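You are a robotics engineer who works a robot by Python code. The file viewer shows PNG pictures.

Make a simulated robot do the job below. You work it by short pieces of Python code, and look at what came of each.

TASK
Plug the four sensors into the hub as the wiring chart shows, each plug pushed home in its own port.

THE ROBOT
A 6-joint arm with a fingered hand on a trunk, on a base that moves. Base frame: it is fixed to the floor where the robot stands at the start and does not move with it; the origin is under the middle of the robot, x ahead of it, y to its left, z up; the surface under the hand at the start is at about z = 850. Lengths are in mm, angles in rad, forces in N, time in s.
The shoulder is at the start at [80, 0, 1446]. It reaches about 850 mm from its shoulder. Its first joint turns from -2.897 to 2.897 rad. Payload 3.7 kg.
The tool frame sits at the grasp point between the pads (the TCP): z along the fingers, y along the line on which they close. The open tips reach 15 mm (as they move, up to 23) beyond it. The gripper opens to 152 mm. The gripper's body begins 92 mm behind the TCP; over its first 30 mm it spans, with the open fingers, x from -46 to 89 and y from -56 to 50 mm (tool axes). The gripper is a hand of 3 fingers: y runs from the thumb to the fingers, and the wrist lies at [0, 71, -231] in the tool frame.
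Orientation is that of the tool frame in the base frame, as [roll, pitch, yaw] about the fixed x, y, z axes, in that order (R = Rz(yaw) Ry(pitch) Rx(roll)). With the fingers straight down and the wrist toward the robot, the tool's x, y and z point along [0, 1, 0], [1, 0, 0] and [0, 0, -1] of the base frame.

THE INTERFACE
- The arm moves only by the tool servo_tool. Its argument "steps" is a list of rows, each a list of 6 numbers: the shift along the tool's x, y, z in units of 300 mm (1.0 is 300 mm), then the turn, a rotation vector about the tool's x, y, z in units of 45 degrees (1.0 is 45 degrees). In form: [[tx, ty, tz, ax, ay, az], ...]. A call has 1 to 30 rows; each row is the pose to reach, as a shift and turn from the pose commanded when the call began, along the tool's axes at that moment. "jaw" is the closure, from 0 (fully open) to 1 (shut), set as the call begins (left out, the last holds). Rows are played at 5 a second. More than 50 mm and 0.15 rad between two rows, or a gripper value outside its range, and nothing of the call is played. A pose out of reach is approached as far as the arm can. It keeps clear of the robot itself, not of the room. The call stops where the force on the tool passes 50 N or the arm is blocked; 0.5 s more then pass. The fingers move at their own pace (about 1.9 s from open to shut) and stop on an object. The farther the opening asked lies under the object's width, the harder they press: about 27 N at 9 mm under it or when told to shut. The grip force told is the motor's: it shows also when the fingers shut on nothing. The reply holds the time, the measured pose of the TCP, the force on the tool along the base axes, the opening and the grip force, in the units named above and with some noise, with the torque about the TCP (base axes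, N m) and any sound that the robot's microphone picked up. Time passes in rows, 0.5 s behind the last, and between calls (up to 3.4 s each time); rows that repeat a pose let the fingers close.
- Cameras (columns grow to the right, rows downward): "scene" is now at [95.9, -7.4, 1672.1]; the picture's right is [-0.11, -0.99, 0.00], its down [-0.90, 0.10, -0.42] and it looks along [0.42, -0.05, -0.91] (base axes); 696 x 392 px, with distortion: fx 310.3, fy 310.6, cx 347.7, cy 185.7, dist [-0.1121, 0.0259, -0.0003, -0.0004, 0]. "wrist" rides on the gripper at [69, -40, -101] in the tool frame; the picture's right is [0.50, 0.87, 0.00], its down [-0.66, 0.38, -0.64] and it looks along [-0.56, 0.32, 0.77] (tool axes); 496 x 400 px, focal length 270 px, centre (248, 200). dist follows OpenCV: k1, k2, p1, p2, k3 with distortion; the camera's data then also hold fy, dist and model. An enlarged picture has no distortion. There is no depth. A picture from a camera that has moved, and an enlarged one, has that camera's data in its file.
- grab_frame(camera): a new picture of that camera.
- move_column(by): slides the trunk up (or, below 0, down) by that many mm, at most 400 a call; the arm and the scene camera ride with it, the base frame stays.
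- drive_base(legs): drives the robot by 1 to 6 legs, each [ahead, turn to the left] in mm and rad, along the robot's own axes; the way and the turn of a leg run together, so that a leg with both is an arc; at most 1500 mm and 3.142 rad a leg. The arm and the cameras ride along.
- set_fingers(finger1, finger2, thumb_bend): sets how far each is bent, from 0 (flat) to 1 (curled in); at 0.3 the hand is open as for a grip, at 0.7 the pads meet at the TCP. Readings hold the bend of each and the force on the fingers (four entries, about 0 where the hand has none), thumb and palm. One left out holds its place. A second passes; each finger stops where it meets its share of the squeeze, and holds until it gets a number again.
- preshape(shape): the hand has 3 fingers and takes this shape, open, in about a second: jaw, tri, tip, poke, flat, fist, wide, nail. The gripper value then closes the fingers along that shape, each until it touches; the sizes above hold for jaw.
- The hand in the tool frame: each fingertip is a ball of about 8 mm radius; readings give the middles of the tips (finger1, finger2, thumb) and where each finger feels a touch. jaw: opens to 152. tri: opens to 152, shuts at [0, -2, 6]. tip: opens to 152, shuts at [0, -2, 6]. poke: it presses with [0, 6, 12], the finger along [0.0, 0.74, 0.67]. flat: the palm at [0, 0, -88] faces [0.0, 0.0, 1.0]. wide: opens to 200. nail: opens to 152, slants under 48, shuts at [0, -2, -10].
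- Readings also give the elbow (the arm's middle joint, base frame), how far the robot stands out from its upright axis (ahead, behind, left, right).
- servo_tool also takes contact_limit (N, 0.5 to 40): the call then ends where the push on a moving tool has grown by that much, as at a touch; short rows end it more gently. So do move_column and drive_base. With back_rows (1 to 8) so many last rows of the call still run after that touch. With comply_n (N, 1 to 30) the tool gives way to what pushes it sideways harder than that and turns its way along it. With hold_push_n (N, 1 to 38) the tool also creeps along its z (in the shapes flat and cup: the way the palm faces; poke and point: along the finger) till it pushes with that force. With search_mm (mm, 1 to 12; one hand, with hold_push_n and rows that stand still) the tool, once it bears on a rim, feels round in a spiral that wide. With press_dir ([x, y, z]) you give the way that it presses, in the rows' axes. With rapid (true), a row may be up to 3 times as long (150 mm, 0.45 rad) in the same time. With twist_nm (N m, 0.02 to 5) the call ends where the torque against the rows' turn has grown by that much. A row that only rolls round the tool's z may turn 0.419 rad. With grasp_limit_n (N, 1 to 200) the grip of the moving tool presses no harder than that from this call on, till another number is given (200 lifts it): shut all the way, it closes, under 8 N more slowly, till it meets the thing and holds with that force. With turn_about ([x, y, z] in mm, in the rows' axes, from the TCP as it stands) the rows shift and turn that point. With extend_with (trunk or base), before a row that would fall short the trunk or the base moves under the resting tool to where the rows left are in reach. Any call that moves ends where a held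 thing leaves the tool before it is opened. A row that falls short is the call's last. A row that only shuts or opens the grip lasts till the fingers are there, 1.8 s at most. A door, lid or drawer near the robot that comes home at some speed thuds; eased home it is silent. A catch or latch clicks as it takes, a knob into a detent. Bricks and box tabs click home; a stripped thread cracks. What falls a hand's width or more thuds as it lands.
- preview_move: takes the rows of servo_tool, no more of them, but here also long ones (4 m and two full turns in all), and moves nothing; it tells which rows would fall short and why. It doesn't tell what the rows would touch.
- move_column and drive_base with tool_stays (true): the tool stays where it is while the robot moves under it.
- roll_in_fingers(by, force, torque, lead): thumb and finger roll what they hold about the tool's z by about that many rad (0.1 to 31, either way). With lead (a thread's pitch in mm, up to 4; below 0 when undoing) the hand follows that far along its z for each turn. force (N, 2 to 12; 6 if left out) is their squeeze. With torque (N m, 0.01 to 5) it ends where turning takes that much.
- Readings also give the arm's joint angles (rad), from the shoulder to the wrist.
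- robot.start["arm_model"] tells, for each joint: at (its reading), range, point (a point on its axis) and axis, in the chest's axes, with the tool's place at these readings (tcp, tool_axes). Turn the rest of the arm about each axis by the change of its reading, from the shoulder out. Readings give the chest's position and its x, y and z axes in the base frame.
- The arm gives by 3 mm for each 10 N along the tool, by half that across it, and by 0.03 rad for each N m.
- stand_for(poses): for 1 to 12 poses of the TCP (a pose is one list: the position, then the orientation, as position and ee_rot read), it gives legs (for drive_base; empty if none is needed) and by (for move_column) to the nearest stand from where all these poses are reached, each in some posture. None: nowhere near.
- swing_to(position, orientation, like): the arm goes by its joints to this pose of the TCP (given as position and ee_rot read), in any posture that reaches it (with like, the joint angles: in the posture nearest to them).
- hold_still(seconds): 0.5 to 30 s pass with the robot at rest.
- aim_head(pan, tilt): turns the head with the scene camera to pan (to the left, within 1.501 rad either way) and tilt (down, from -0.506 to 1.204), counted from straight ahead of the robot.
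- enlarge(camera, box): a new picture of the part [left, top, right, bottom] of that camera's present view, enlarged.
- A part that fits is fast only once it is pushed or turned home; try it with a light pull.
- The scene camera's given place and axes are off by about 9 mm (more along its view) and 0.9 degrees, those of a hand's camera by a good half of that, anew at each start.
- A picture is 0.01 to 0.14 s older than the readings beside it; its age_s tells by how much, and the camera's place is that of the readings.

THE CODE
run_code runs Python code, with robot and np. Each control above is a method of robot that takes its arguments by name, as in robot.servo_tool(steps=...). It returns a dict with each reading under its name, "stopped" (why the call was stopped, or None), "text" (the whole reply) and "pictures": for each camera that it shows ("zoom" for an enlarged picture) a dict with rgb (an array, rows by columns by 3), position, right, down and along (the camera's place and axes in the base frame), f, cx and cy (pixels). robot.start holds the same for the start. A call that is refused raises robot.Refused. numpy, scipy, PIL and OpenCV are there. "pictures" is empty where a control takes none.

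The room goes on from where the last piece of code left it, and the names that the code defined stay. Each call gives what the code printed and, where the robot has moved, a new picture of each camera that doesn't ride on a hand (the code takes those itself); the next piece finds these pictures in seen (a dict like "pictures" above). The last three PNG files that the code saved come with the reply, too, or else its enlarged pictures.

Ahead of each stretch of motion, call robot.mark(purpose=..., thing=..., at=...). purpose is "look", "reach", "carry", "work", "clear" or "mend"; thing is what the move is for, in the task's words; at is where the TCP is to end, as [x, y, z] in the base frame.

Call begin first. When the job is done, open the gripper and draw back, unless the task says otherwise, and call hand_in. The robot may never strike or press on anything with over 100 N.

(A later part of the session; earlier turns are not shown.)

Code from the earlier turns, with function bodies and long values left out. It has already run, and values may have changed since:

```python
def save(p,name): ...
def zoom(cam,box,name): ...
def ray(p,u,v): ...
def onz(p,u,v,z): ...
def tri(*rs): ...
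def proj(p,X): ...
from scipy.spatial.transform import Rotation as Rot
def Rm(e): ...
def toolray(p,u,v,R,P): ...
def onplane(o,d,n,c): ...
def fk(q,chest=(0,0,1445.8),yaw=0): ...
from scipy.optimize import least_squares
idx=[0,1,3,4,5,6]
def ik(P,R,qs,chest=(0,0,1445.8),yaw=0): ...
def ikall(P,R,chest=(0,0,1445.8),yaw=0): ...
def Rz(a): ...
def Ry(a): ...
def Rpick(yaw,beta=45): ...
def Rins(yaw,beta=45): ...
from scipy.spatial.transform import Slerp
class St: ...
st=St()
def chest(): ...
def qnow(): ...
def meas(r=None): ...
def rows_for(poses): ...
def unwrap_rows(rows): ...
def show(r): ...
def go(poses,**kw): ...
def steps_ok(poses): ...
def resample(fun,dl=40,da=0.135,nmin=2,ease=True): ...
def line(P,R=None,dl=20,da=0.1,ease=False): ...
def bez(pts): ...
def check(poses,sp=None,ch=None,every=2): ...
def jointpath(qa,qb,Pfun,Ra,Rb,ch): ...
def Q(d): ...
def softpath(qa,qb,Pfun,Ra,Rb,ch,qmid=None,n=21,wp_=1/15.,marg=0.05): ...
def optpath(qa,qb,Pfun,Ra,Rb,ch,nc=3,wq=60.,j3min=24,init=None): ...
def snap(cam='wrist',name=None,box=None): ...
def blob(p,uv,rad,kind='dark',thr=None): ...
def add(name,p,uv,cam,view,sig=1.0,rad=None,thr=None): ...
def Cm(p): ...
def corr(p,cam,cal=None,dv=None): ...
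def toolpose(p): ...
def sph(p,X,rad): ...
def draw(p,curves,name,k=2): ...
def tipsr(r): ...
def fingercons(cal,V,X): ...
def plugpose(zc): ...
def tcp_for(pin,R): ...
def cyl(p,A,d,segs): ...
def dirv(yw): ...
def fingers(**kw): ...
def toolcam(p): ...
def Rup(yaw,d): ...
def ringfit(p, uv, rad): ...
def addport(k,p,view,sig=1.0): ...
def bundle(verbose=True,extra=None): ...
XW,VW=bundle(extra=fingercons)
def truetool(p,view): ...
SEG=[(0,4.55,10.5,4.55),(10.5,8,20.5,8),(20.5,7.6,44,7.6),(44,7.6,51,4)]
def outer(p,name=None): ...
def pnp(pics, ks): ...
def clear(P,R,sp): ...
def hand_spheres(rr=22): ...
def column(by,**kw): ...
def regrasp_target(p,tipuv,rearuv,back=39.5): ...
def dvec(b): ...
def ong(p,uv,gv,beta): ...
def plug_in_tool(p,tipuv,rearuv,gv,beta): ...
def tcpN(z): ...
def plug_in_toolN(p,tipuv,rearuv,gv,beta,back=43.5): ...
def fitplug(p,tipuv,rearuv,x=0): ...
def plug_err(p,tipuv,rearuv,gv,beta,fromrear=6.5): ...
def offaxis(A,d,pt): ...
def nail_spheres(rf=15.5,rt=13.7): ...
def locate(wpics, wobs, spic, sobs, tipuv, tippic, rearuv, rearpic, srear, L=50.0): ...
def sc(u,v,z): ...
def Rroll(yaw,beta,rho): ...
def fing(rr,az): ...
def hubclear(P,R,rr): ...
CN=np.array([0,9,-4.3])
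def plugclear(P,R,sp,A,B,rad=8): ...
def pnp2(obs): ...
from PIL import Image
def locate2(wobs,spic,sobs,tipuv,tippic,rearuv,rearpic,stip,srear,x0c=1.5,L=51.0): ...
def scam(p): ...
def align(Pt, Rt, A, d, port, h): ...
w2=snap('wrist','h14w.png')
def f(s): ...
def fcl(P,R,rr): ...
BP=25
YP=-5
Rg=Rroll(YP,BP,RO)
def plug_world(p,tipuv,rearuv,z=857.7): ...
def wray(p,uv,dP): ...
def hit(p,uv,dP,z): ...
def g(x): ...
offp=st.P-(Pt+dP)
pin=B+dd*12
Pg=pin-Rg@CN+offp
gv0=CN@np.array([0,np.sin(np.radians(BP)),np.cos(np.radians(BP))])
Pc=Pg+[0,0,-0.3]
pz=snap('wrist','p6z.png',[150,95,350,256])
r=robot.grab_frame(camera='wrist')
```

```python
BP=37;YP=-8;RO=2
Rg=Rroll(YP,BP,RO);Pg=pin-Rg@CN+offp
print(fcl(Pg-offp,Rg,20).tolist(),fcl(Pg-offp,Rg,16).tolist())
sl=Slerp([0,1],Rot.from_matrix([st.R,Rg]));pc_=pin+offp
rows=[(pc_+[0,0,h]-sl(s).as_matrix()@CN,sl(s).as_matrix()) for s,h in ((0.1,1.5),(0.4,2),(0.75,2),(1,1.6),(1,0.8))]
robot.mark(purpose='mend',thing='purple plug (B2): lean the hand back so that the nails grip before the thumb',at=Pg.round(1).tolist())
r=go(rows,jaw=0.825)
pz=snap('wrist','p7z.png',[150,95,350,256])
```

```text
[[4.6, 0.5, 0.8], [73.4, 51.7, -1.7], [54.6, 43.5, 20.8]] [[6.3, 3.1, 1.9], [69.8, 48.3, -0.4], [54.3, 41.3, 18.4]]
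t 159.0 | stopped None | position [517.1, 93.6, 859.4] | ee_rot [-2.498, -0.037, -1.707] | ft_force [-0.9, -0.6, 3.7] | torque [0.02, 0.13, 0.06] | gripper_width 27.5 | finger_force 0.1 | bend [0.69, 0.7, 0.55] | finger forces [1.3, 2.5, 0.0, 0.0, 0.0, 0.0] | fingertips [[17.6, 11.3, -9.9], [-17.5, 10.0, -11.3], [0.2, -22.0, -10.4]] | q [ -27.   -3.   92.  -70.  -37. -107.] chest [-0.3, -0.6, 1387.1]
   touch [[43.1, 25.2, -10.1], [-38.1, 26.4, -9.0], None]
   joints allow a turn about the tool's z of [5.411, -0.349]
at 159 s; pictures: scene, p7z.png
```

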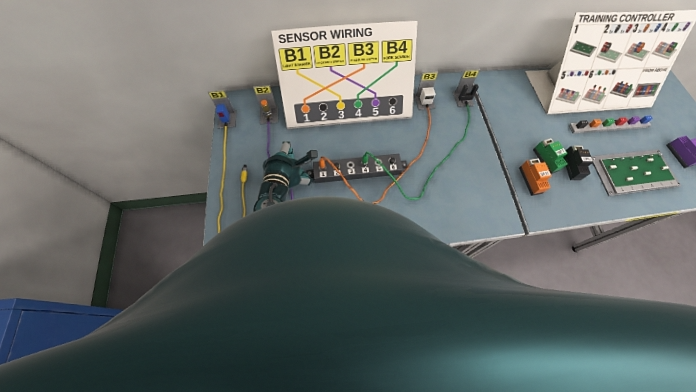

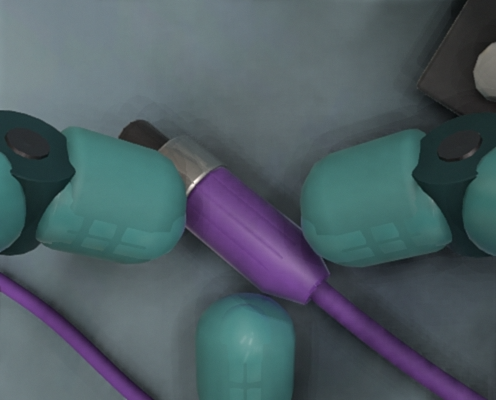

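```python
def pinchcheck(p,rear,junc,BP):
    gv0=CN@np.array([0,np.sin(np.radians(BP)),np.cos(np.radians(BP))])
    for g_ in (-1.5,0,1.5,3,4.5):
        gv=gv0+g_;Bq=ong(p,rear,gv,BP);Nq=ong(p,junc,gv,BP);dq=(Nq-Bq)/np.linalg.norm(Nq-Bq);t=(CN-Bq)@dq
        print('axis below pinch',g_,'len(30.5)',np.linalg.norm(Nq-Bq).round(1),'pinch from rear',t.round(1),'x there',(Bq+dq*t)[0].round(1),'yaw',np.degrees(np.arcsin(-dq[0])).round(1))
pa=snap('wrist','p8a.png',[215,150,295,222])
pinchcheck(pz,(316,293),(199,193),BP)
P,R=meas();print('pinch z',(P+R@CN-offp),'cmd',st.P+st.R@CN-offp)
```

```text
axis below pinch -1.5 len(30.5) 30.5 pinch from rear 7.3 x there 1.8 yaw 4.8
axis below pinch 0 len(30.5) 31.0 pinch from rear 7.1 x there 0.8 yaw 4.8
axis below pinch 1.5 len(30.5) 31.4 pinch from rear 6.8 x there -0.1 yaw 4.8
axis below pinch 3 len(30.5) 31.8 pinch from rear 6.6 x there -1.0 yaw 4.8
axis below pinch 4.5 len(30.5) 32.3 pinch from rear 6.4 x there -2.0 yaw 4.8
pinch z [504.486  92.892 857.351] cmd [506.888  92.69  858.4  ]
at 159 s; pictures: p8a.png
```

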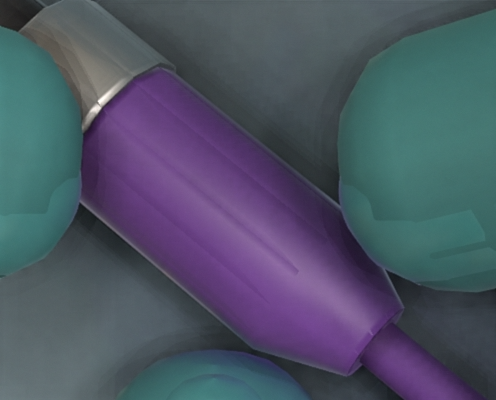

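```python
fw=dirv(-3.5);P0=st.P.copy();P1=P0+fw*4.5+Rg[:,0]*0.3
robot.mark(purpose='mend',thing='purple plug (B2): shift the nails onto its body',at=P1.round(1).tolist())
r=go([(P0+fw*1.5+[0,0,1.8],Rg),(P1+[0,0,1.8],Rg),(P1+[0,0,0],Rg)])
pz=snap('wrist','p9z.png',[150,95,350,256])
```

```text
t 159.9 | stopped None | position [522.5, 93.7, 860.6] | ee_rot [-2.499, -0.031, -1.706] | ft_force [-1.6, 0.8, 5.2] | torque [0.09, 0.13, -0.01] | gripper_width 26.5 | finger_force 0.2 | bend [0.69, 0.69, 0.55] | finger forces [1.4, 3.6, 0.0, 0.0, 0.0, 0.1] | fingertips [[17.6, 11.3, -9.9], [-19.1, 10.5, -8.8], [0.2, -22.0, -10.4]] | q [ -26.   -3.   91.  -69.  -36. -108.] chest [-1.0, 0.5, 1386.7]
   touch [[43.9, 24.8, -11.3], [-38.5, 27.3, -9.7], None]
   joints allow a turn about the tool's z of [5.411, -0.349]
at 160 s; pictures: scene, p9z.png
```

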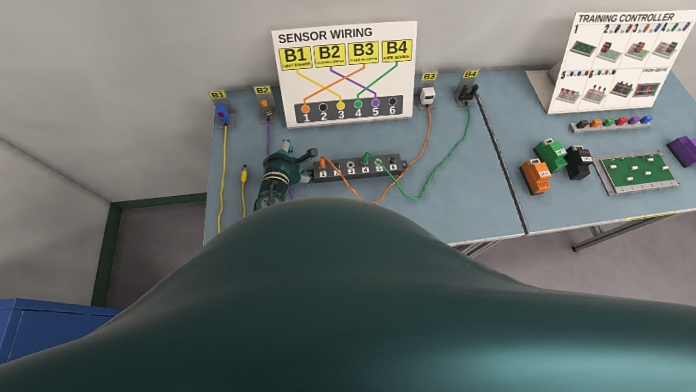

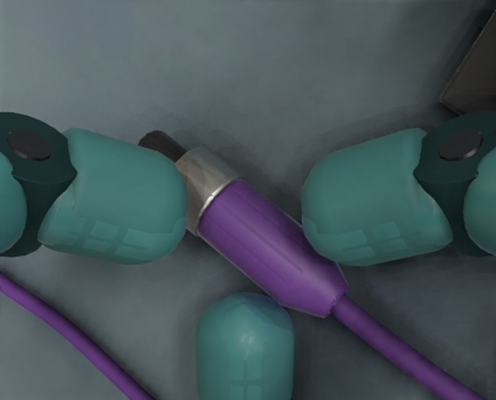

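```python
pinchcheck(pz,(338,304),(217,207),BP)
P1=st.P.copy()
robot.mark(purpose='reach',thing='purple plug (B2): grip',at=P1.round(1).tolist())
r=go([(P1,Rg)]*2,jaw=0.86)
pz=snap('wrist','p10z.png',[150,95,350,256])
```

```text
axis below pinch -1.5 len(30.5) 30.3 pinch from rear 11.9 x there 2.6 yaw 6.7
axis below pinch 0 len(30.5) 30.7 pinch from rear 11.7 x there 1.7 yaw 6.7
axis below pinch 1.5 len(30.5) 31.1 pinch from rear 11.5 x there 0.8 yaw 6.7
axis below pinch 3 len(30.5) 31.5 pinch from rear 11.3 x there -0.1 yaw 6.7
axis below pinch 4.5 len(30.5) 32.0 pinch from rear 11.1 x there -1.0 yaw 6.7
t 161.2 | stopped None | position [523.5, 96.2, 859.7] | ee_rot [-2.499, -0.031, -1.706] | ft_force [-2.1, -0.4, 4.3] | torque [0.17, 0.09, 0.07] | gripper_width 20.5 | finger_force 0.1 | bend [0.7, 0.71, 0.57] | finger forces [0.0, 4.1, 0.0, 0.0, 0.1, 0.1] | fingertips [[17.0, 9.8, -9.6], [-15.4, 9.1, -10.8], [-0.4, -19.2, -10.2]] | q [ -26.   -3.   91.  -70.  -36. -108.] chest [-0.8, 0.3, 1386.7]
   mean force [-1.49, 0.29, 3.63]
   touch [None, [-34.5, 25.1, -9.0], None]
   joints allow a turn about the tool's z of [5.411, -0.349]
at 161 s; pictures: scene, p10z.png
```

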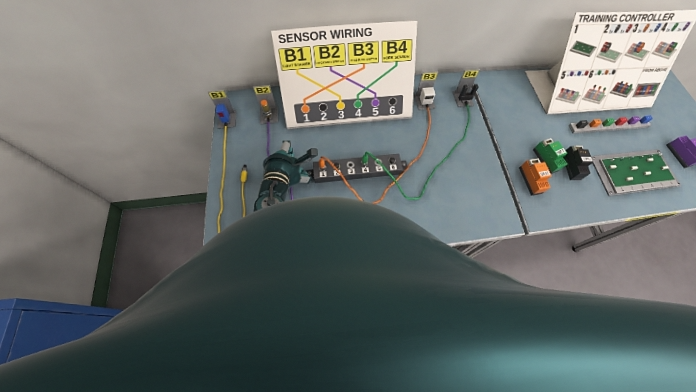

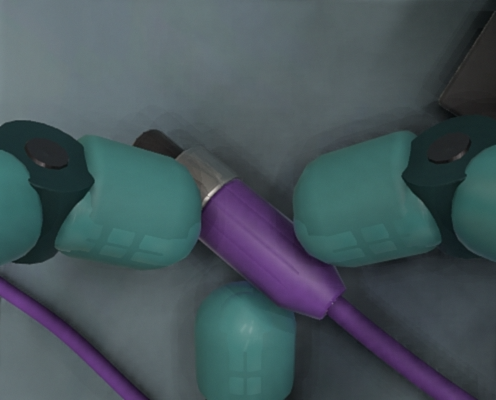

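```python
r=go([(P1,Rg)]*3,jaw=1.0,grasp_limit_n=15)
pz=snap('wrist','p11z.png',[150,95,350,256])
```

```text
t 162.9 | stopped None | position [522.2, 94.8, 859.7] | ee_rot [-2.499, -0.031, -1.706] | ft_force [-1.6, 1.2, 4.1] | torque [0.13, 0.06, 0.01] | gripper_width 10.6 | finger_force 12.4 | bend [0.72, 0.72, 0.94] | finger forces [9.7, 13.1, 0.0, 0.1, 3.1, 0.1] | fingertips [[14.5, 7.5, -10.6], [-14.2, 8.0, -8.9], [0.1, -8.2, -13.3]] | q [ -27.   -3.   91.  -70.  -36. -107.] chest [-0.7, 0.8, 1386.7]
   mean force [-1.66, 0.72, 3.99]
   touch [[6.6, 9.5, -3.9], [-5.5, 9.3, -1.4], [-0.8, -2.6, -6.2]]
   joints allow a turn about the tool's z of [5.411, -0.349]
at 163 s; pictures: scene, p11z.png
```

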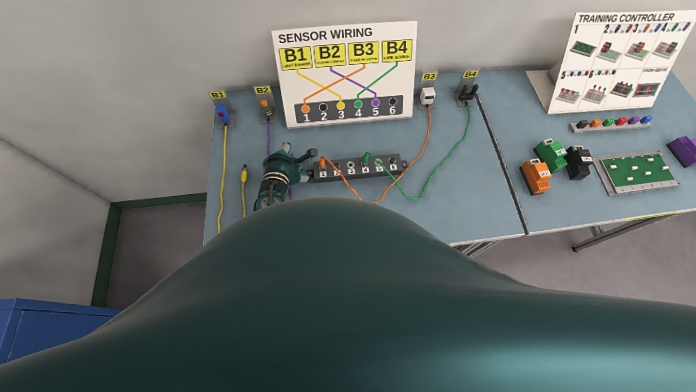

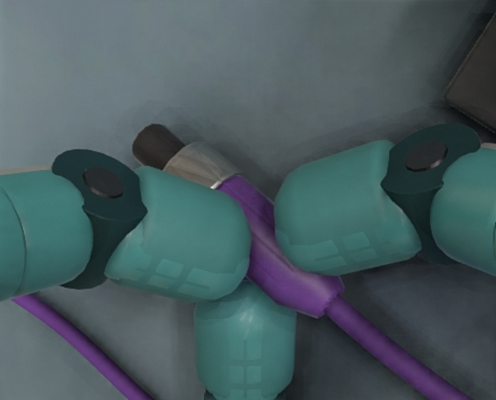

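```python
s4=snap('scene','p12s.png',[300,135,440,214])
print(s4['position'])
save(w2,'p12w.png')
```

```text
[  94.9   -7.4 1613.4]
at 164 s; pictures: p12s.png, p12w.png
```

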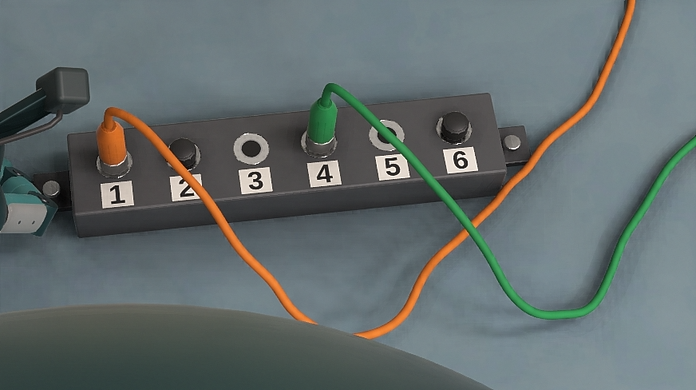

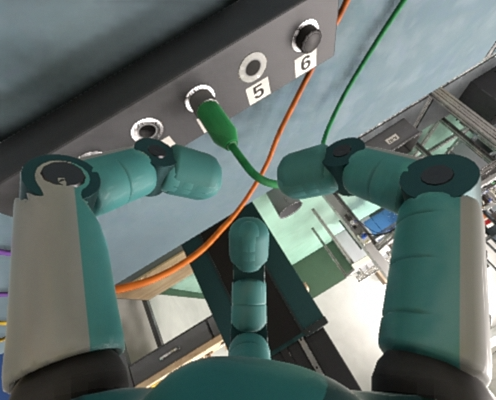

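```python
q_=corr(s4,'s');off=np.array([251,149])-proj(q_,XW['p3']);print(off);q_['cx']+=off[0];q_['cy']+=off[1]
sc=np.array([(323,108),(326,97),(331,87),(345,95),(365,113),(387,135),(410,162),(440,193),(465,222),(490,262),(510,295),(530,312),(555,316),(585,311),(603,290),(620,250)],float)
tt=np.linspace(0,len(sc)-1,400);scd=np.c_[np.interp(tt,range(len(sc)),sc[:,0]),np.interp(tt,range(len(sc)),sc[:,1])]
dv=pnp2([(w2,'p5',(254,67),1.0),(w2,'p3',(147,131),1.0)])
wc=corr(w2,'w',dv=dv)
for uv in [(232,146),(242,163),(255,176),(275,185),(325,145),(335,110),(350,80)]:
    c=[(tri(ray(wc,*uv),ray(q_,*s_)),s_) for s_ in scd];e=np.array([x[0][1][0] for x in c])
    loc=[i for i in range(len(e)) if e[i]<1.5 and e[i]<=e[max(i-1,0)] and e[i]<=e[min(i+1,len(e)-1)]]
    print(uv,[(c[i][0][0].round().tolist(),c[i][1].round().tolist()) for i in loc])
for uv in [(215,213),(240,250),(280,292),(320,325),(365,335),(410,305),(470,230)]: print('orange on bench',onz(q_,*uv,852.3).round())
```

```text
[-0.89   0.526]
pnp [-0.915 -1.214 -0.339] [ 0.009 -0.004 -0.006] 0.5
(232, 146) [([493.0, -108.0, 919.0], [324.0, 104.0])]
(242, 163) [([491.0, -108.0, 930.0], [326.0, 98.0])]
(255, 176) [([491.0, -110.0, 941.0], [331.0, 87.0])]
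(275, 185) [([480.0, -117.0, 946.0], [349.0, 99.0])]
(325, 145) [([389.0, -190.0, 895.0], [507.0, 290.0])]
(335, 110) [([383.0, -223.0, 865.0], [560.0, 315.0])]
(350, 80) [([396.0, -248.0, 852.0], [596.0, 298.0])]
orange on bench [470. -48. 852.]
orange on bench [446. -59. 852.]
orange on bench [418. -78. 852.]
orange on bench [397. -97. 852.]
orange on bench [ 389. -120.  852.]
orange on bench [ 403. -147.  852.]
orange on bench [ 444. -187.  852.]
at 164 s; pictures: none, as the robot has not moved
```

```python
P0=st.P.copy()
robot.mark(purpose='carry',thing='purple plug (B2) to port 5',at=(XW['p5']+[0,0,45]).round(1).tolist())
r=go([(P0+[0,y,z],Rg) for y,z in ((0,3),(0,8),(0.5,15),(1.5,24),(2,33))])
pz=snap('wrist','p13z.png',[150,95,350,256])
```

```text
t 165.2 | stopped None | position [522.1, 94.8, 890.8] | ee_rot [-2.499, -0.037, -1.706] | ft_force [0.2, 0.1, -0.7] | torque [0.01, 0.03, -0.02] | gripper_width 8.9 | finger_force 14.4 | bend [0.73, 0.72, 0.92] | finger forces [15.0, 15.6, 0.1, 0.0, 4.3, 0.1] | fingertips [[13.0, 6.9, -11.3], [-14.2, 8.0, -8.9], [0.5, -8.2, -12.9]] | q [ -27.   -3.   98.  -62.  -39. -118.] chest [-0.2, -0.3, 1386.9]
   touch [[6.9, 8.9, -5.4], [-6.6, 9.0, -2.9], [-0.7, -1.6, -4.9]]
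   joints allow a turn about the tool's z of [5.585, -0.349]
at 165 s; pictures: scene, p13z.png
```

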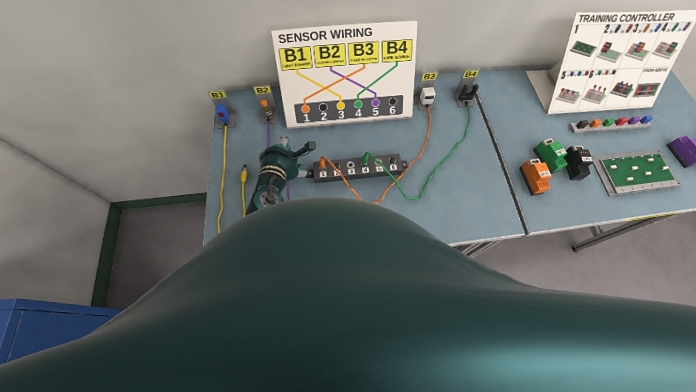

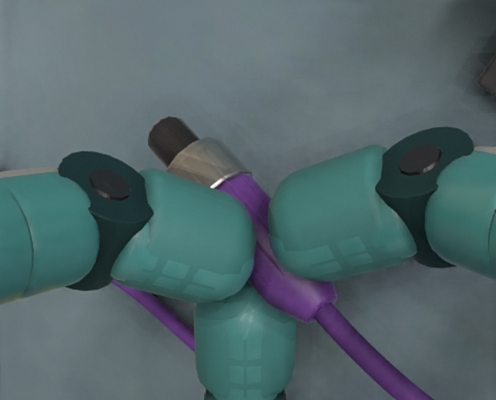

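```python
pa=snap('wrist',None,[200,132,268,187]);pb=snap('wrist',None,[245,185,313,240])
def inhand(p,tipuv,rearuv,pinch,L=51):
    tc=toolcam(p);o,da=ray(tc,*tipuv);_,db=ray(tc,*rearuv)
    def g(x):
        A=o+da*x[0];B=o+db*x[1];d=(A-B)/np.linalg.norm(A-B);v=pinch-B;v=v-(v@d)*d
        return np.r_[(np.linalg.norm(A-B)-L)/0.5,v/1.0]
    out=[]
    for x0 in ((145,120),(170,120)):
        x=least_squares(g,x0).x;A=o+da*x[0];B=o+db*x[1];d=(A-B)/np.linalg.norm(A-B)
        print('A',A,'B',B,'beta',np.degrees(np.arctan2(d[2],-d[1])).round(1),'yaw',np.degrees(np.arcsin(-d[0])).round(1),'pinch from tip',((A-pinch)@d).round(1),np.round(g(x),1));out.append((A,d))
    return out[-1]
A,d=inhand(pz,(168,135),(321,306),np.array([0.15,9,-4.15]))
draw(pa,cyl(toolcam(pa),A,d,SEG),'p14a.png');draw(pb,cyl(toolcam(pb),A,d,SEG),'p14b.png')
```

```text
A [ -1.665 -18.289  26.763] B [  1.093  15.665 -11.191] beta 48.2 yaw 3.1 pinch from tip 41.3 [ 0.  -0.4 -0.2 -0.2]
A [ -1.665 -18.289  26.763] B [  1.093  15.665 -11.191] beta 48.2 yaw 3.1 pinch from tip 41.3 [ 0.  -0.4 -0.2 -0.2]
at 165 s; pictures: p14a.png, p14b.png
```

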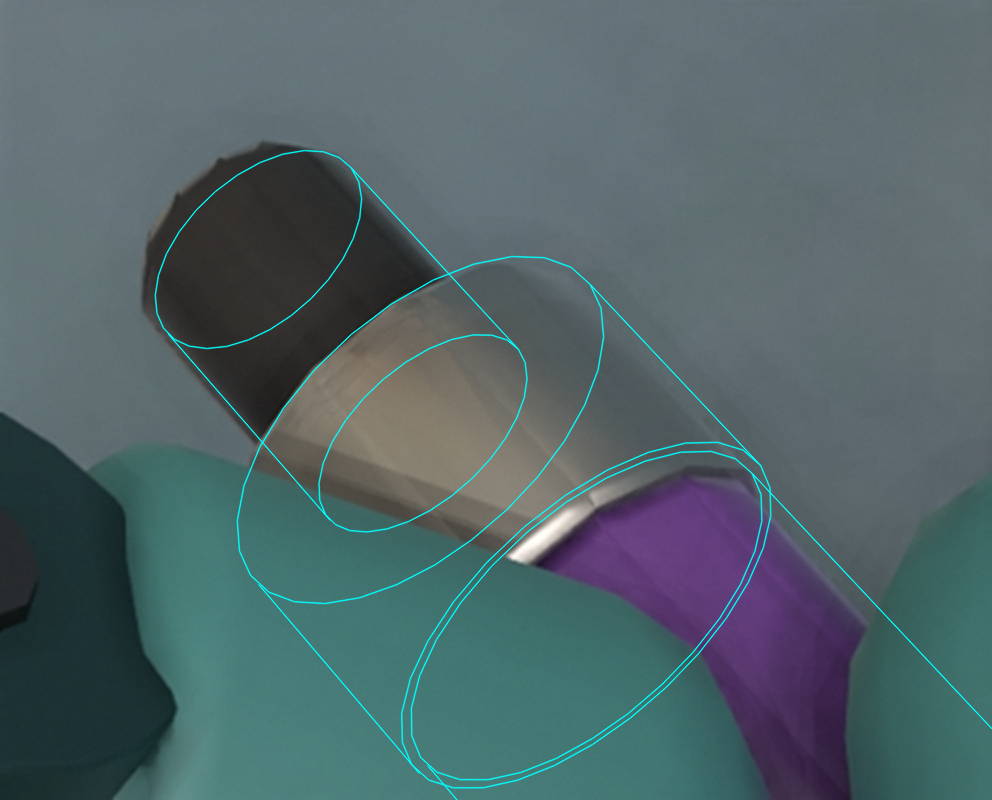

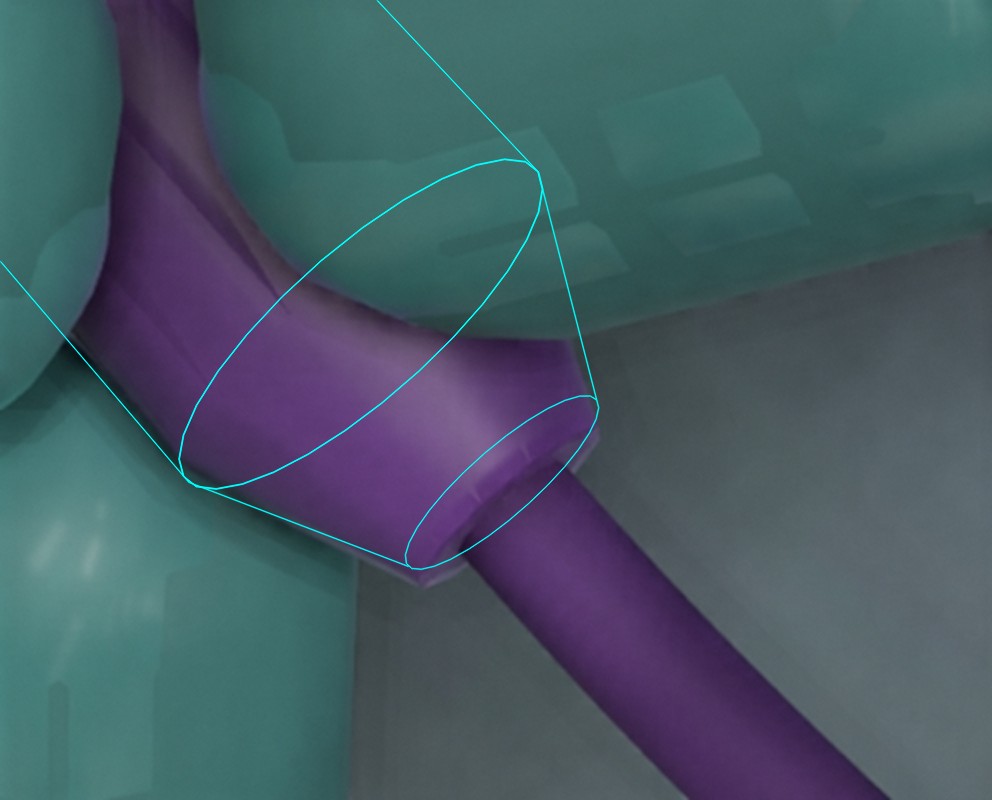

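```python
BETA=48;DIR=d.copy();TIP=A+d*0.5;sp=nail_spheres(15,8)
GC=np.array([(493,-108,880),(493,-108,919),(491,-110,941),(480,-117,946),(450,-142,937),(420,-166,920),(389,-190,895),(383,-223,865)],float)
OC=np.array([(493.5,4.6,880),(493.5,4.6,919),(491,2,941),(480,-7,946),(455,-33,932),(430,-60,905),(405,-88,870),(389,-120,852)],float)
def dens(C,n=12): return np.vstack([np.linspace(a,b,n,endpoint=False) for a,b in zip(C,C[1:])])
CAB=np.vstack([dens(GC),dens(OC)]);CR=np.where((CAB[:,2]<920)&(CAB[:,0]>492),8,2.3)
def cabclear(P,R,rr=15,rt=8,plug=True):
    X=[];rad=[]
    for az,r_ in ((30,rr),(150,rr),(270,rt)):
        X+=fing(r_,az);rad+=list(np.r_[np.linspace(8,10,6),np.linspace(10.5,13,5)])
        c,sn=np.cos(np.radians(az)),np.sin(np.radians(az));p=np.array([(50+r_*.55)*c,(50+r_*.55)*sn,-42]);b=np.array([38*c,38*sn,-90])
        X+=[p+(b-p)*t for t in (.25,.5,.75,1)];rad+=[13]*4
    X=P+np.array(X)@R.T;rad=np.array(rad)
    D=np.linalg.norm(X[:,None]-CAB[None],axis=2)-rad[:,None]-CR[None]
    out=[D.min()]
    if plug:
        Y=P+np.array([TIP-DIR*s for s in np.linspace(4,47,8)])@R.T
        out.append((np.linalg.norm(Y[:,None]-CAB[None],axis=2)-8-CR[None]).min())
    hb=(np.linalg.norm(np.maximum(0,np.maximum(np.array([464,-205,850])-X,X-np.array([515,29,877.5]))),axis=1)-rad).min()
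    cp=min((np.hypot(np.maximum(0,np.hypot(X[:,0]-493.7,X[:,1]-y)-7),np.maximum(0,X[:,2]-886.5))-rad).min() for y in (-32.8,-182.7))
    return np.round(out+[hb,cp],1)
for yw in (-38,-45,-52):
    R=Rup(yw,DIR)
    for h in (12,-10.5):
        P=XW['p5']+[0,0,h]-R@TIP;q,e=ik(P,R,np.radians([24,40,0,58,0,-92,-159]),chest());print(yw,h,np.degrees(q[idx]).round(),round(e,1),cabclear(P,R),cabclear(P,R,23,22,False),clear(P,R,sp))
YW=-45;Ri=Rup(YW,DIR);Pi=XW['p5']+[0,0,12]-Ri@TIP
qa,e=ik(st.P,st.R,qnow(),chest());Pm=Pi+[0,0,48];qb,e=ik(Pm,Ri,np.radians([24,40,0,58,0,-92,-159]),chest())
Pf=bez([st.P,st.P+[-5,0,135],Pm+[-3,-8,65],Pm])
f1=optpath(qa,qb,Pf,st.R,Ri,chest(),wq=40)
def f(s):
    if s<=0.85: return f1(s/0.85)
    return Pm+(Pi-Pm)*(s-0.85)/0.15,Ri
path=resample(f,22,0.12)
q=qnow();print(len(path),steps_ok(path))
for i,(P,R) in enumerate(path):
    q,e=ik(P,R,q,chest());print(i,P.round(),(P+R@TIP).round(),np.degrees(q[idx]).round(),round(e,1),cabclear(P,R),clear(P,R,sp)[2:4])
print(robot.preview_move(steps=unwrap_rows(rows_for(path)))['text'])
```

```text
-38 12 [  22.   50.   36.   -2.  -89. -163.] 0.0 [13.8 21.  27.8 27.8] [12.7 21.7 25.2] [ 54.  18. 110.  69.   3.]
-38 -10.5 [  22.   54.   22.   -3.  -79. -163.] 0.0 [ 7.1 21.2  6.4 15.4] [ 6.1  3.6 15.1] [31. -5. 98. 58.  3.]
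-45 12 [  23.   49.   38.   -2.  -90. -158.] 0.0 [17.4 21.  27.3 25.1] [16.5 20.  21.8] [ 54.  18. 115.  74.   7.]
-45 -10.5 [  23.   52.   27.   -2.  -82. -158.] 0.0 [11.  21.2  5.2 11.8] [10.   1.5 11.4] [ 31.  -5. 104.  63.   7.]
-52 12 [  24.   47.   42.   -2.  -92. -152.] 0.0 [20.  21.  27.1 22.7] [18.6 18.6 18.5] [ 54.  18. 121.  80.  10.]
-52 -10.5 [  24.   49.   32.   -2.  -85. -152.] 0.0 [14.7 21.2  4.6  7.8] [13.8 -1.2  7.5] [ 31.  -5. 109.  70.  10.]
22 [np.float64(20.756225661582334), 0.11317150834367645]
0 [525.  95. 904.] [556.  91. 893.] [ -28.   -2.  100.  -61.  -44. -120.] 0.0 [35.2 77.8 38.2 78.6] [132. 106.]
1 [525.  92. 924.] [555.  85. 913.] [ -30.    1.  102.  -60.  -53. -124.] 0.0 [42.2 75.6 54.3 90.9] [142. 110.]
2 [524.  82. 943.] [552.  72. 930.] [ -30.    4.  104.  -58.  -62. -129.] 0.0 [45.9 69.2 68.9 97.5] [151. 114.]
3 [521.  69. 958.] [548.  56. 944.] [ -30.    8.  105.  -57.  -70. -134.] 0.0 [ 43.6  60.8  82.4 101.7] [159. 119.]
4 [519.  54. 970.] [543.  38. 954.] [ -28.   11.  105.  -56.  -78. -138.] 0.0 [ 43.5  51.5  94.  105.9] [166. 125.]
5 [516.  36. 981.] [537.  19. 963.] [ -25.   15.  104.  -55.  -84. -142.] 0.0 [ 46.2  41.8 100.7 109.9] [171. 130.]
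6 [513.  18. 990.] [532.  -1. 970.] [ -22.   18.  103.  -53.  -89. -145.] 0.0 [ 49.4  38.3 106.1 112. ] [173. 134.]
7 [511.  -2. 997.] [527. -21. 976.] [ -18.   21.  102.  -51.  -94. -149.] 0.0 [ 53.8  42.7 110.8 114. ] [174. 138.]
8 [ 510.  -22. 1003.] [523. -41. 980.] [ -15.   24.   99.  -49.  -98. -152.] 0.0 [ 57.   50.4 116.7 114.3] [174. 138.]
9 [ 508.  -42. 1007.] [519. -62. 982.] [ -10.   27.   97.  -46. -101. -155.] 0.0 [ 60.4  61.3 121.3 115.7] [172. 136.]
10 [ 508.  -63. 1009.] [515. -81. 983.] [  -6.   30.   93.  -43. -103. -157.] 0.0 [ 65.7  48.6 124.1 116.5] [170. 134.]
11 [ 507.  -83. 1008.] [ 512. -101.  981.] [  -2.   33.   89.  -40. -105. -159.] 0.0 [ 71.7  38.4 125.1 117.8] [166. 129.]
12 [ 505. -104. 1005.] [ 508. -119.  976.] [   3.   36.   84.  -35. -106. -160.] 0.0 [ 64.1  32.  123.7 119.6] [162. 123.]
13 [ 504. -122.  999.] [ 504. -135.  969.] [   8.   38.   78.  -29. -106. -161.] 0.0 [ 56.4  28.6 117.2 116.4] [156. 115.]
14 [ 501. -136.  991.] [ 500. -146.  960.] [  12.   41.   72.  -23. -106. -161.] 0.0 [ 49.8  27.7 105.9 101.9] [151. 109.]
15 [ 499. -144.  983.] [ 497. -151.  951.] [  15.   43.   66.  -17. -105. -161.] 0.0 [45.  27.  94.8 89.4] [147. 105.]
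16 [ 498. -148.  977.] [ 495. -151.  944.] [  19.   45.   60.  -11. -104. -160.] 0.0 [41.7 25.  85.3 79.3] [143. 104.]
17 [ 497. -149.  972.] [ 494. -148.  939.] [  21.   47.   54.   -6. -103. -159.] 0.0 [39.8 22.2 78.2 71.9] [141. 103.]
18 [ 497. -148.  962.] [ 494. -145.  929.] [  23.   48.   50.   -2. -100. -158.] 0.0 [33.6 20.3 66.6 60.7] [135.  99.]
19 [ 497. -148.  941.] [ 494. -145.  909.] [  23.   48.   44.   -2.  -95. -158.] 0.0 [22.9 20.3 45.9 41.3] [125.  85.]
20 [ 497. -148.  929.] [ 494. -145.  896.] [  23.   48.   41.   -2.  -92. -158.] 0.0 [18.4 20.3 33.5 30.3] [118.  77.]
21 [ 497. -148.  923.] [ 494. -145.  890.] [  23.   49.   38.   -2.  -90. -158.] 0.0 [17.4 21.  27.3 25.1] [115.  74.]
every row is in reach
fingertips at the last pose, as now bent (base frame): [[490.0, -158.0, 935.0], [507.0, -137.0, 933.0], [507.0, -158.0, 926.0]]
at 165 s; pictures: scene
```

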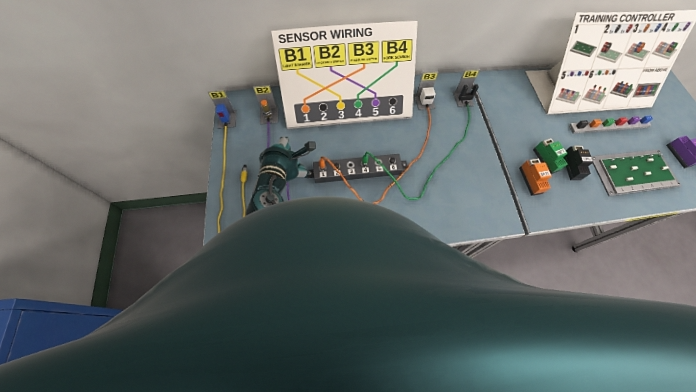

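```python
YW=-47;Ri=Rup(YW,DIR);Pi=XW['p5']+[0,0,11]-Ri@TIP
Pm=Pi+[0,0,48];qb,e=ik(Pm,Ri,np.radians([24,40,0,58,0,-92,-159]),chest())
Pf=bez([st.P,st.P+[-8,0,128],Pm+[-5,-8,60],Pm])
f1=optpath(qa,qb,Pf,st.R,Ri,chest(),wq=40)
path=resample(f,22,0.12)
print(np.min([cabclear(P,R) for P,R in path],axis=0))
pv=robot.preview_move(steps=unwrap_rows(rows_for(path+[(Pi-[0,0,22],Ri),(Pi-[0,0,34],Ri)])))['text'];print(pv)
print(np.degrees(ik(Pi-[0,0,31],Ri,qb,chest())[0][idx]).round())
if pv.startswith('every row'):
    robot.mark(purpose='carry',thing='purple plug (B2) to port 5',at=Pi.round(1).tolist())
    r=go(path)
    pz=snap('wrist','p15z.png',[150,95,350,256]);pw=snap('wrist','p15w.png');s4=snap('scene','p15s.png',[330,135,420,190])
```

```text
[18.3 20.2 26.2 23.6]
every row is in reach
fingertips at the last pose, as now bent (base frame): [[489.0, -158.0, 900.0], [507.0, -138.0, 898.0], [507.0, -158.0, 891.0]]
[  23.   54.   20.   -2.  -77. -156.]
t 170.1 | stopped None | position [495.4, -147.6, 920.5] | ee_rot [2.414, -0.056, -2.386] | ft_force [0.1, 1.1, 0.7] | torque [0.01, 0.02, 0.03] | gripper_width 9.3 | finger_force 15.0 | bend [0.72, 0.72, 0.91] | finger forces [15.7, 16.9, 0.0, 0.0, 2.3, 0.0] | fingertips [[13.5, 7.0, -10.2], [-13.9, 8.0, -9.2], [0.2, -9.0, -10.6]] | q [  23.   48.   39.   -2.  -90. -156.] chest [-0.1, -0.4, 1386.9]
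   touch [[7.1, 8.9, -4.6], [-6.4, 9.1, -2.5], [0.0, -3.1, -3.7]]
   joints allow a turn about the tool's z of [0.349, -0.175]
at 170 s; pictures: scene, p15z.png, p15w.png, p15s.png
```

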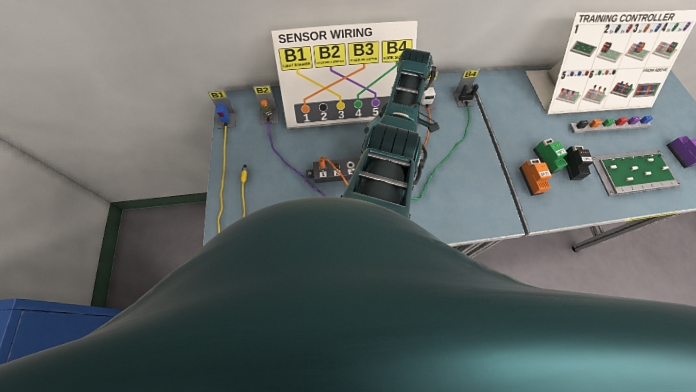

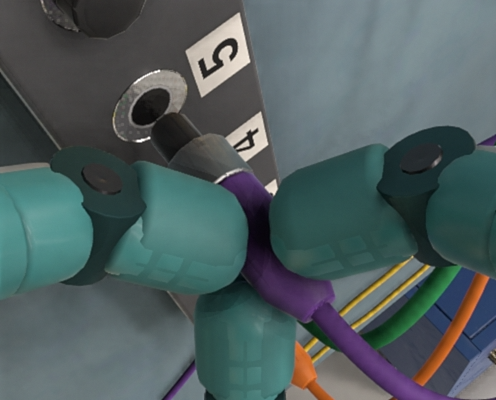

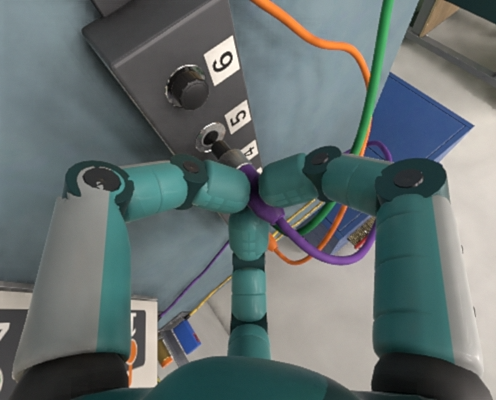

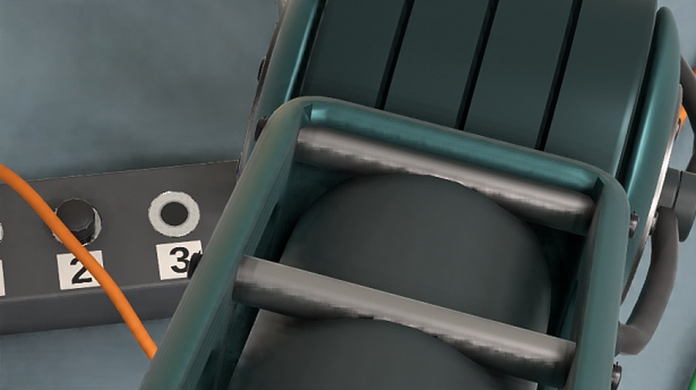

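```python
w1=snap('wrist',None,[188,112,263,172]);w3=snap('wrist',None,[245,185,313,240]);w2=snap('wrist',None,[150,50,240,122])
def big(p,name,k=2): Image.fromarray(np.asarray(p['rgb']).astype(np.uint8)).resize((p['rgb'].shape[1]*k,p['rgb'].shape[0]*k),Image.BICUBIC).save(name)
big(w1,'p16a.png');big(w2,'p16b.png');big(w3,'p16c.png')
print(XW.keys())
```

```text
dict_keys(['c3', 'c4', 'c5', 'c6', 'cc', 'ck', 'otip', 'p1', 'p3', 'p4', 'p5', 'ptip', 'p6', 'p2'])
at 170 s; pictures: p16a.png, p16b.png, p16c.png
```

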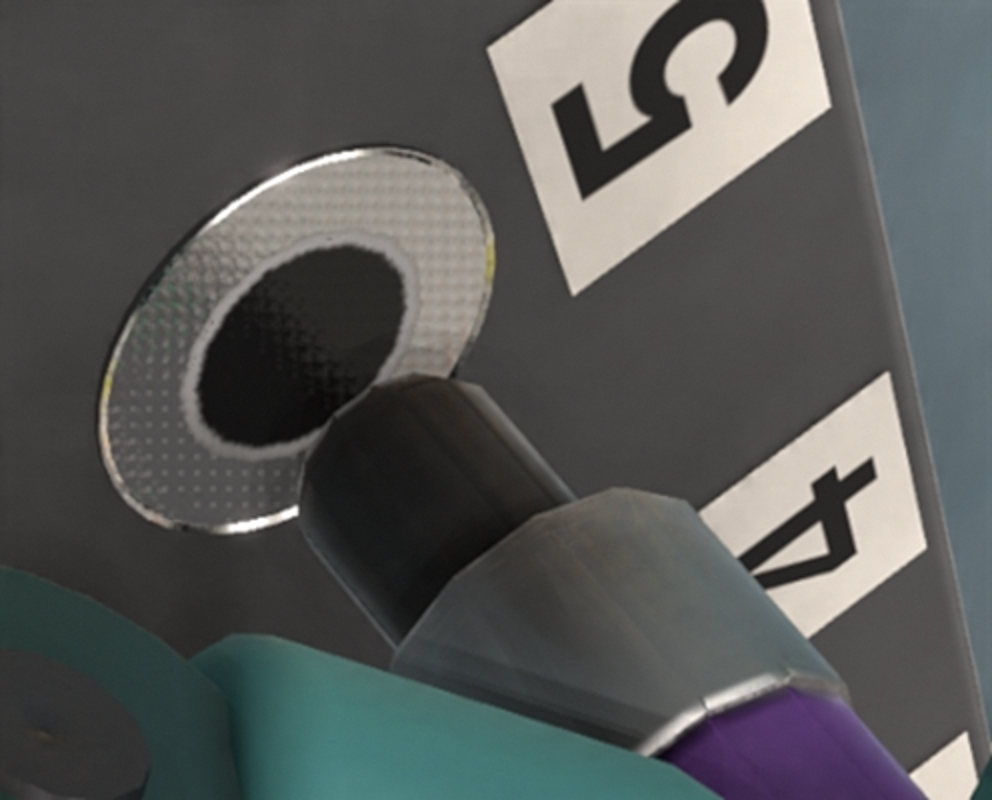

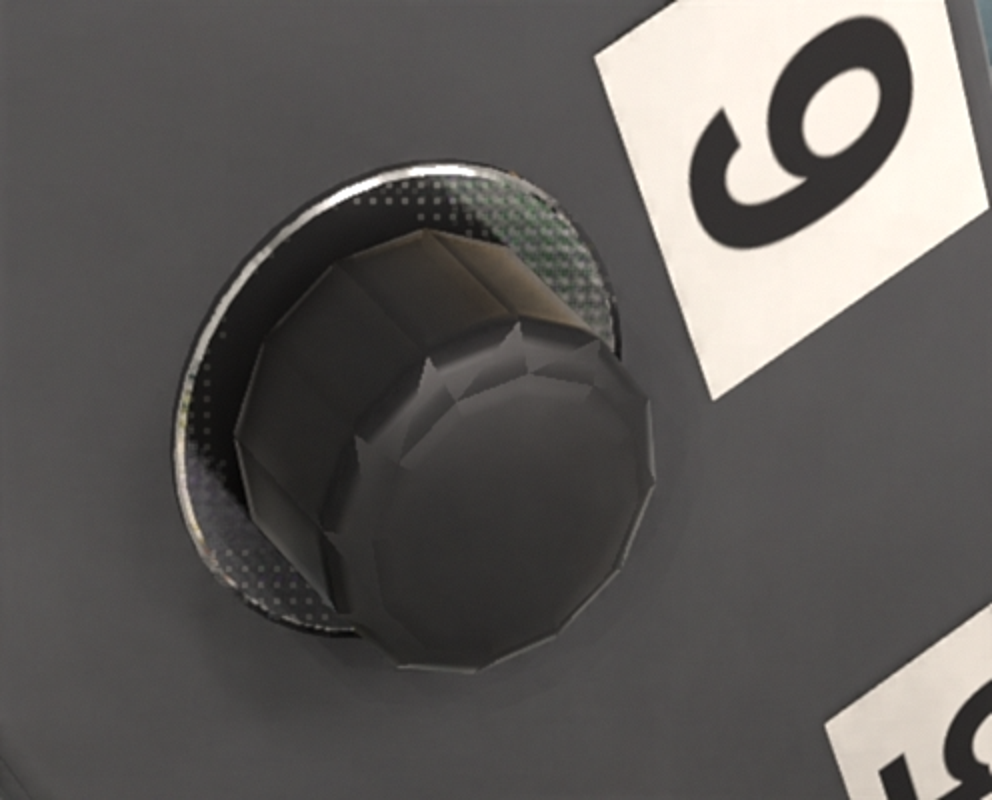

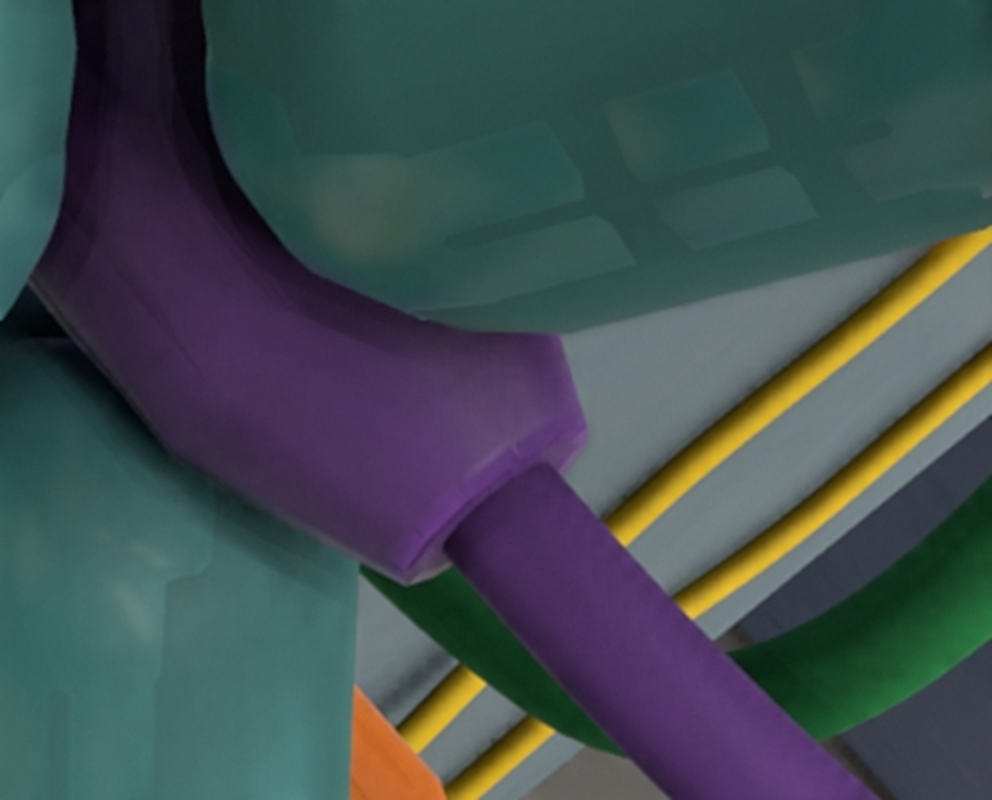

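```python
PY=lambda k: 4.6-37.46*(k-1)
PX=lambda k: 493.5+0.075*(k-1)
def hubfit(rings,corners,pic,lab0=(481,467,8.3),labfix=False):
    Pt0,Rt0_=toolpose(pic)
    def hit(p,uv,x,z):
        o,d=ray(toolcam(p),*(np.array(uv)/2+0.25));R=Rot.from_rotvec(x[3:6]).as_matrix()@Rt0_;o=Pt0+x[:3]+R@o;d=R@d;return o+d*(z-o[2])/d[2]
    def g(x):
        res=[]
        for p,k,pts in rings: res+=[(np.linalg.norm(hit(p,uv,x,877.7)[:2]-[PX(k),PY(k)])-x[6])/0.15 for uv in pts]
        for p,k,kind,uv in corners:
            X=hit(p,uv,x,877.4);res+=list((X[:2]-[(x[7] if kind[0]=='b' else x[8])+0.075*(k-1),PY(k)+(x[9] if kind[1]=='l' else -x[9])])/0.15)
        return np.r_[res,(x[6]-9.75)/0.15,x[:3]/4,x[3:6]/0.004,(x[7:10]-lab0)/(0.1 if labfix else 3)]
    s=least_squares(g,np.r_[np.zeros(6),9.75,lab0],x_scale='jac');x=s.x
    C=np.linalg.inv(s.jac.T@s.jac);print('hubfit',x[:3],np.degrees(x[3:6]),x[6:],'cost',round(2*s.cost,1),'sd',np.sqrt(np.diag(C))[:3])
    return Pt0+x[:3],Rot.from_rotvec(x[3:6]).as_matrix()@Rt0_
rings=[(w1,5,[(98,420),(112,340),(160,272),(240,195),(310,157),(380,145),(450,168),(488,220),(494,275),(478,335),(270,527),(215,533),(150,517),(110,475)]),
       (w2,6,[(170,450),(190,345),(245,260),(330,188),(430,159),(520,175),(590,235),(618,310),(340,637),(260,612),(195,545)])]
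corners=[(w2,6,'br',(594,57)),(w2,6,'bl',(714,401)),(w2,6,'fl',(989,207)),(w2,5,'br',(824,724)),(w1,5,'br',(487,47)),(w1,5,'bl',(573,296)),(w1,5,'fl',(831,105)),(w1,4,'fr',(889,371)),(w1,4,'fl',(926,548)),(w1,3,'fr',(967,731))]
Pt,Rt=hubfit(rings,corners,w1)
def inhand2(pa,tipuv,pb,rearuv,pinch,L=51):
    o,da=ray(toolcam(pa),*tipuv);_,db=ray(toolcam(pb),*rearuv)
    def g(x):
        A=o+da*x[0];B=o+db*x[1];d=(A-B)/np.linalg.norm(A-B);v=pinch-B;v=v-(v@d)*d
        return np.r_[(np.linalg.norm(A-B)-L)/0.5,v/1.0]
    x=least_squares(g,(145,120)).x;A=o+da*x[0];B=o+db*x[1];d=(A-B)/np.linalg.norm(A-B)
    print('A',A,'B',B,'beta',np.degrees(np.arctan2(d[2],-d[1])).round(1),'yaw',np.degrees(np.arcsin(-d[0])).round(1),'pinch from tip',((A-pinch)@d).round(1),np.round(g(x),1));return A,d
A,d=inhand2(w1,(199,231),w3,(248.5,255),np.array([0.3,9,-3.9]))
print('true tool',Pt,'cmd',st.P,'tip err',Pt+Rt@A-XW['p5'],'dir',Rt@d)
draw(w1,cyl(toolcam(w1),A,d,SEG),'p17a.png');draw(w3,cyl(toolcam(w3),A,d,SEG),'p17b.png')
```

```text
hubfit [ 2.048 -1.845 -1.352] [-0.008 -0.244  0.195] [  9.898 481.124 466.308   8.381] cost 23.7 sd [0.138 0.265 0.292]
A [  0.44  -19.007  25.635] B [  0.187  16.047 -11.407] beta 46.6 yaw -0.3 pinch from tip 40.7 [0.  0.1 0.  0. ]
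true tool [ 498.201 -150.17   920.106] cmd [ 496.733 -148.251  921.647] tip err [ 0.99  -4.395 10.414] dir [-0.018 -0.064 -0.998]
at 170 s; pictures: p17a.png, p17b.png
```

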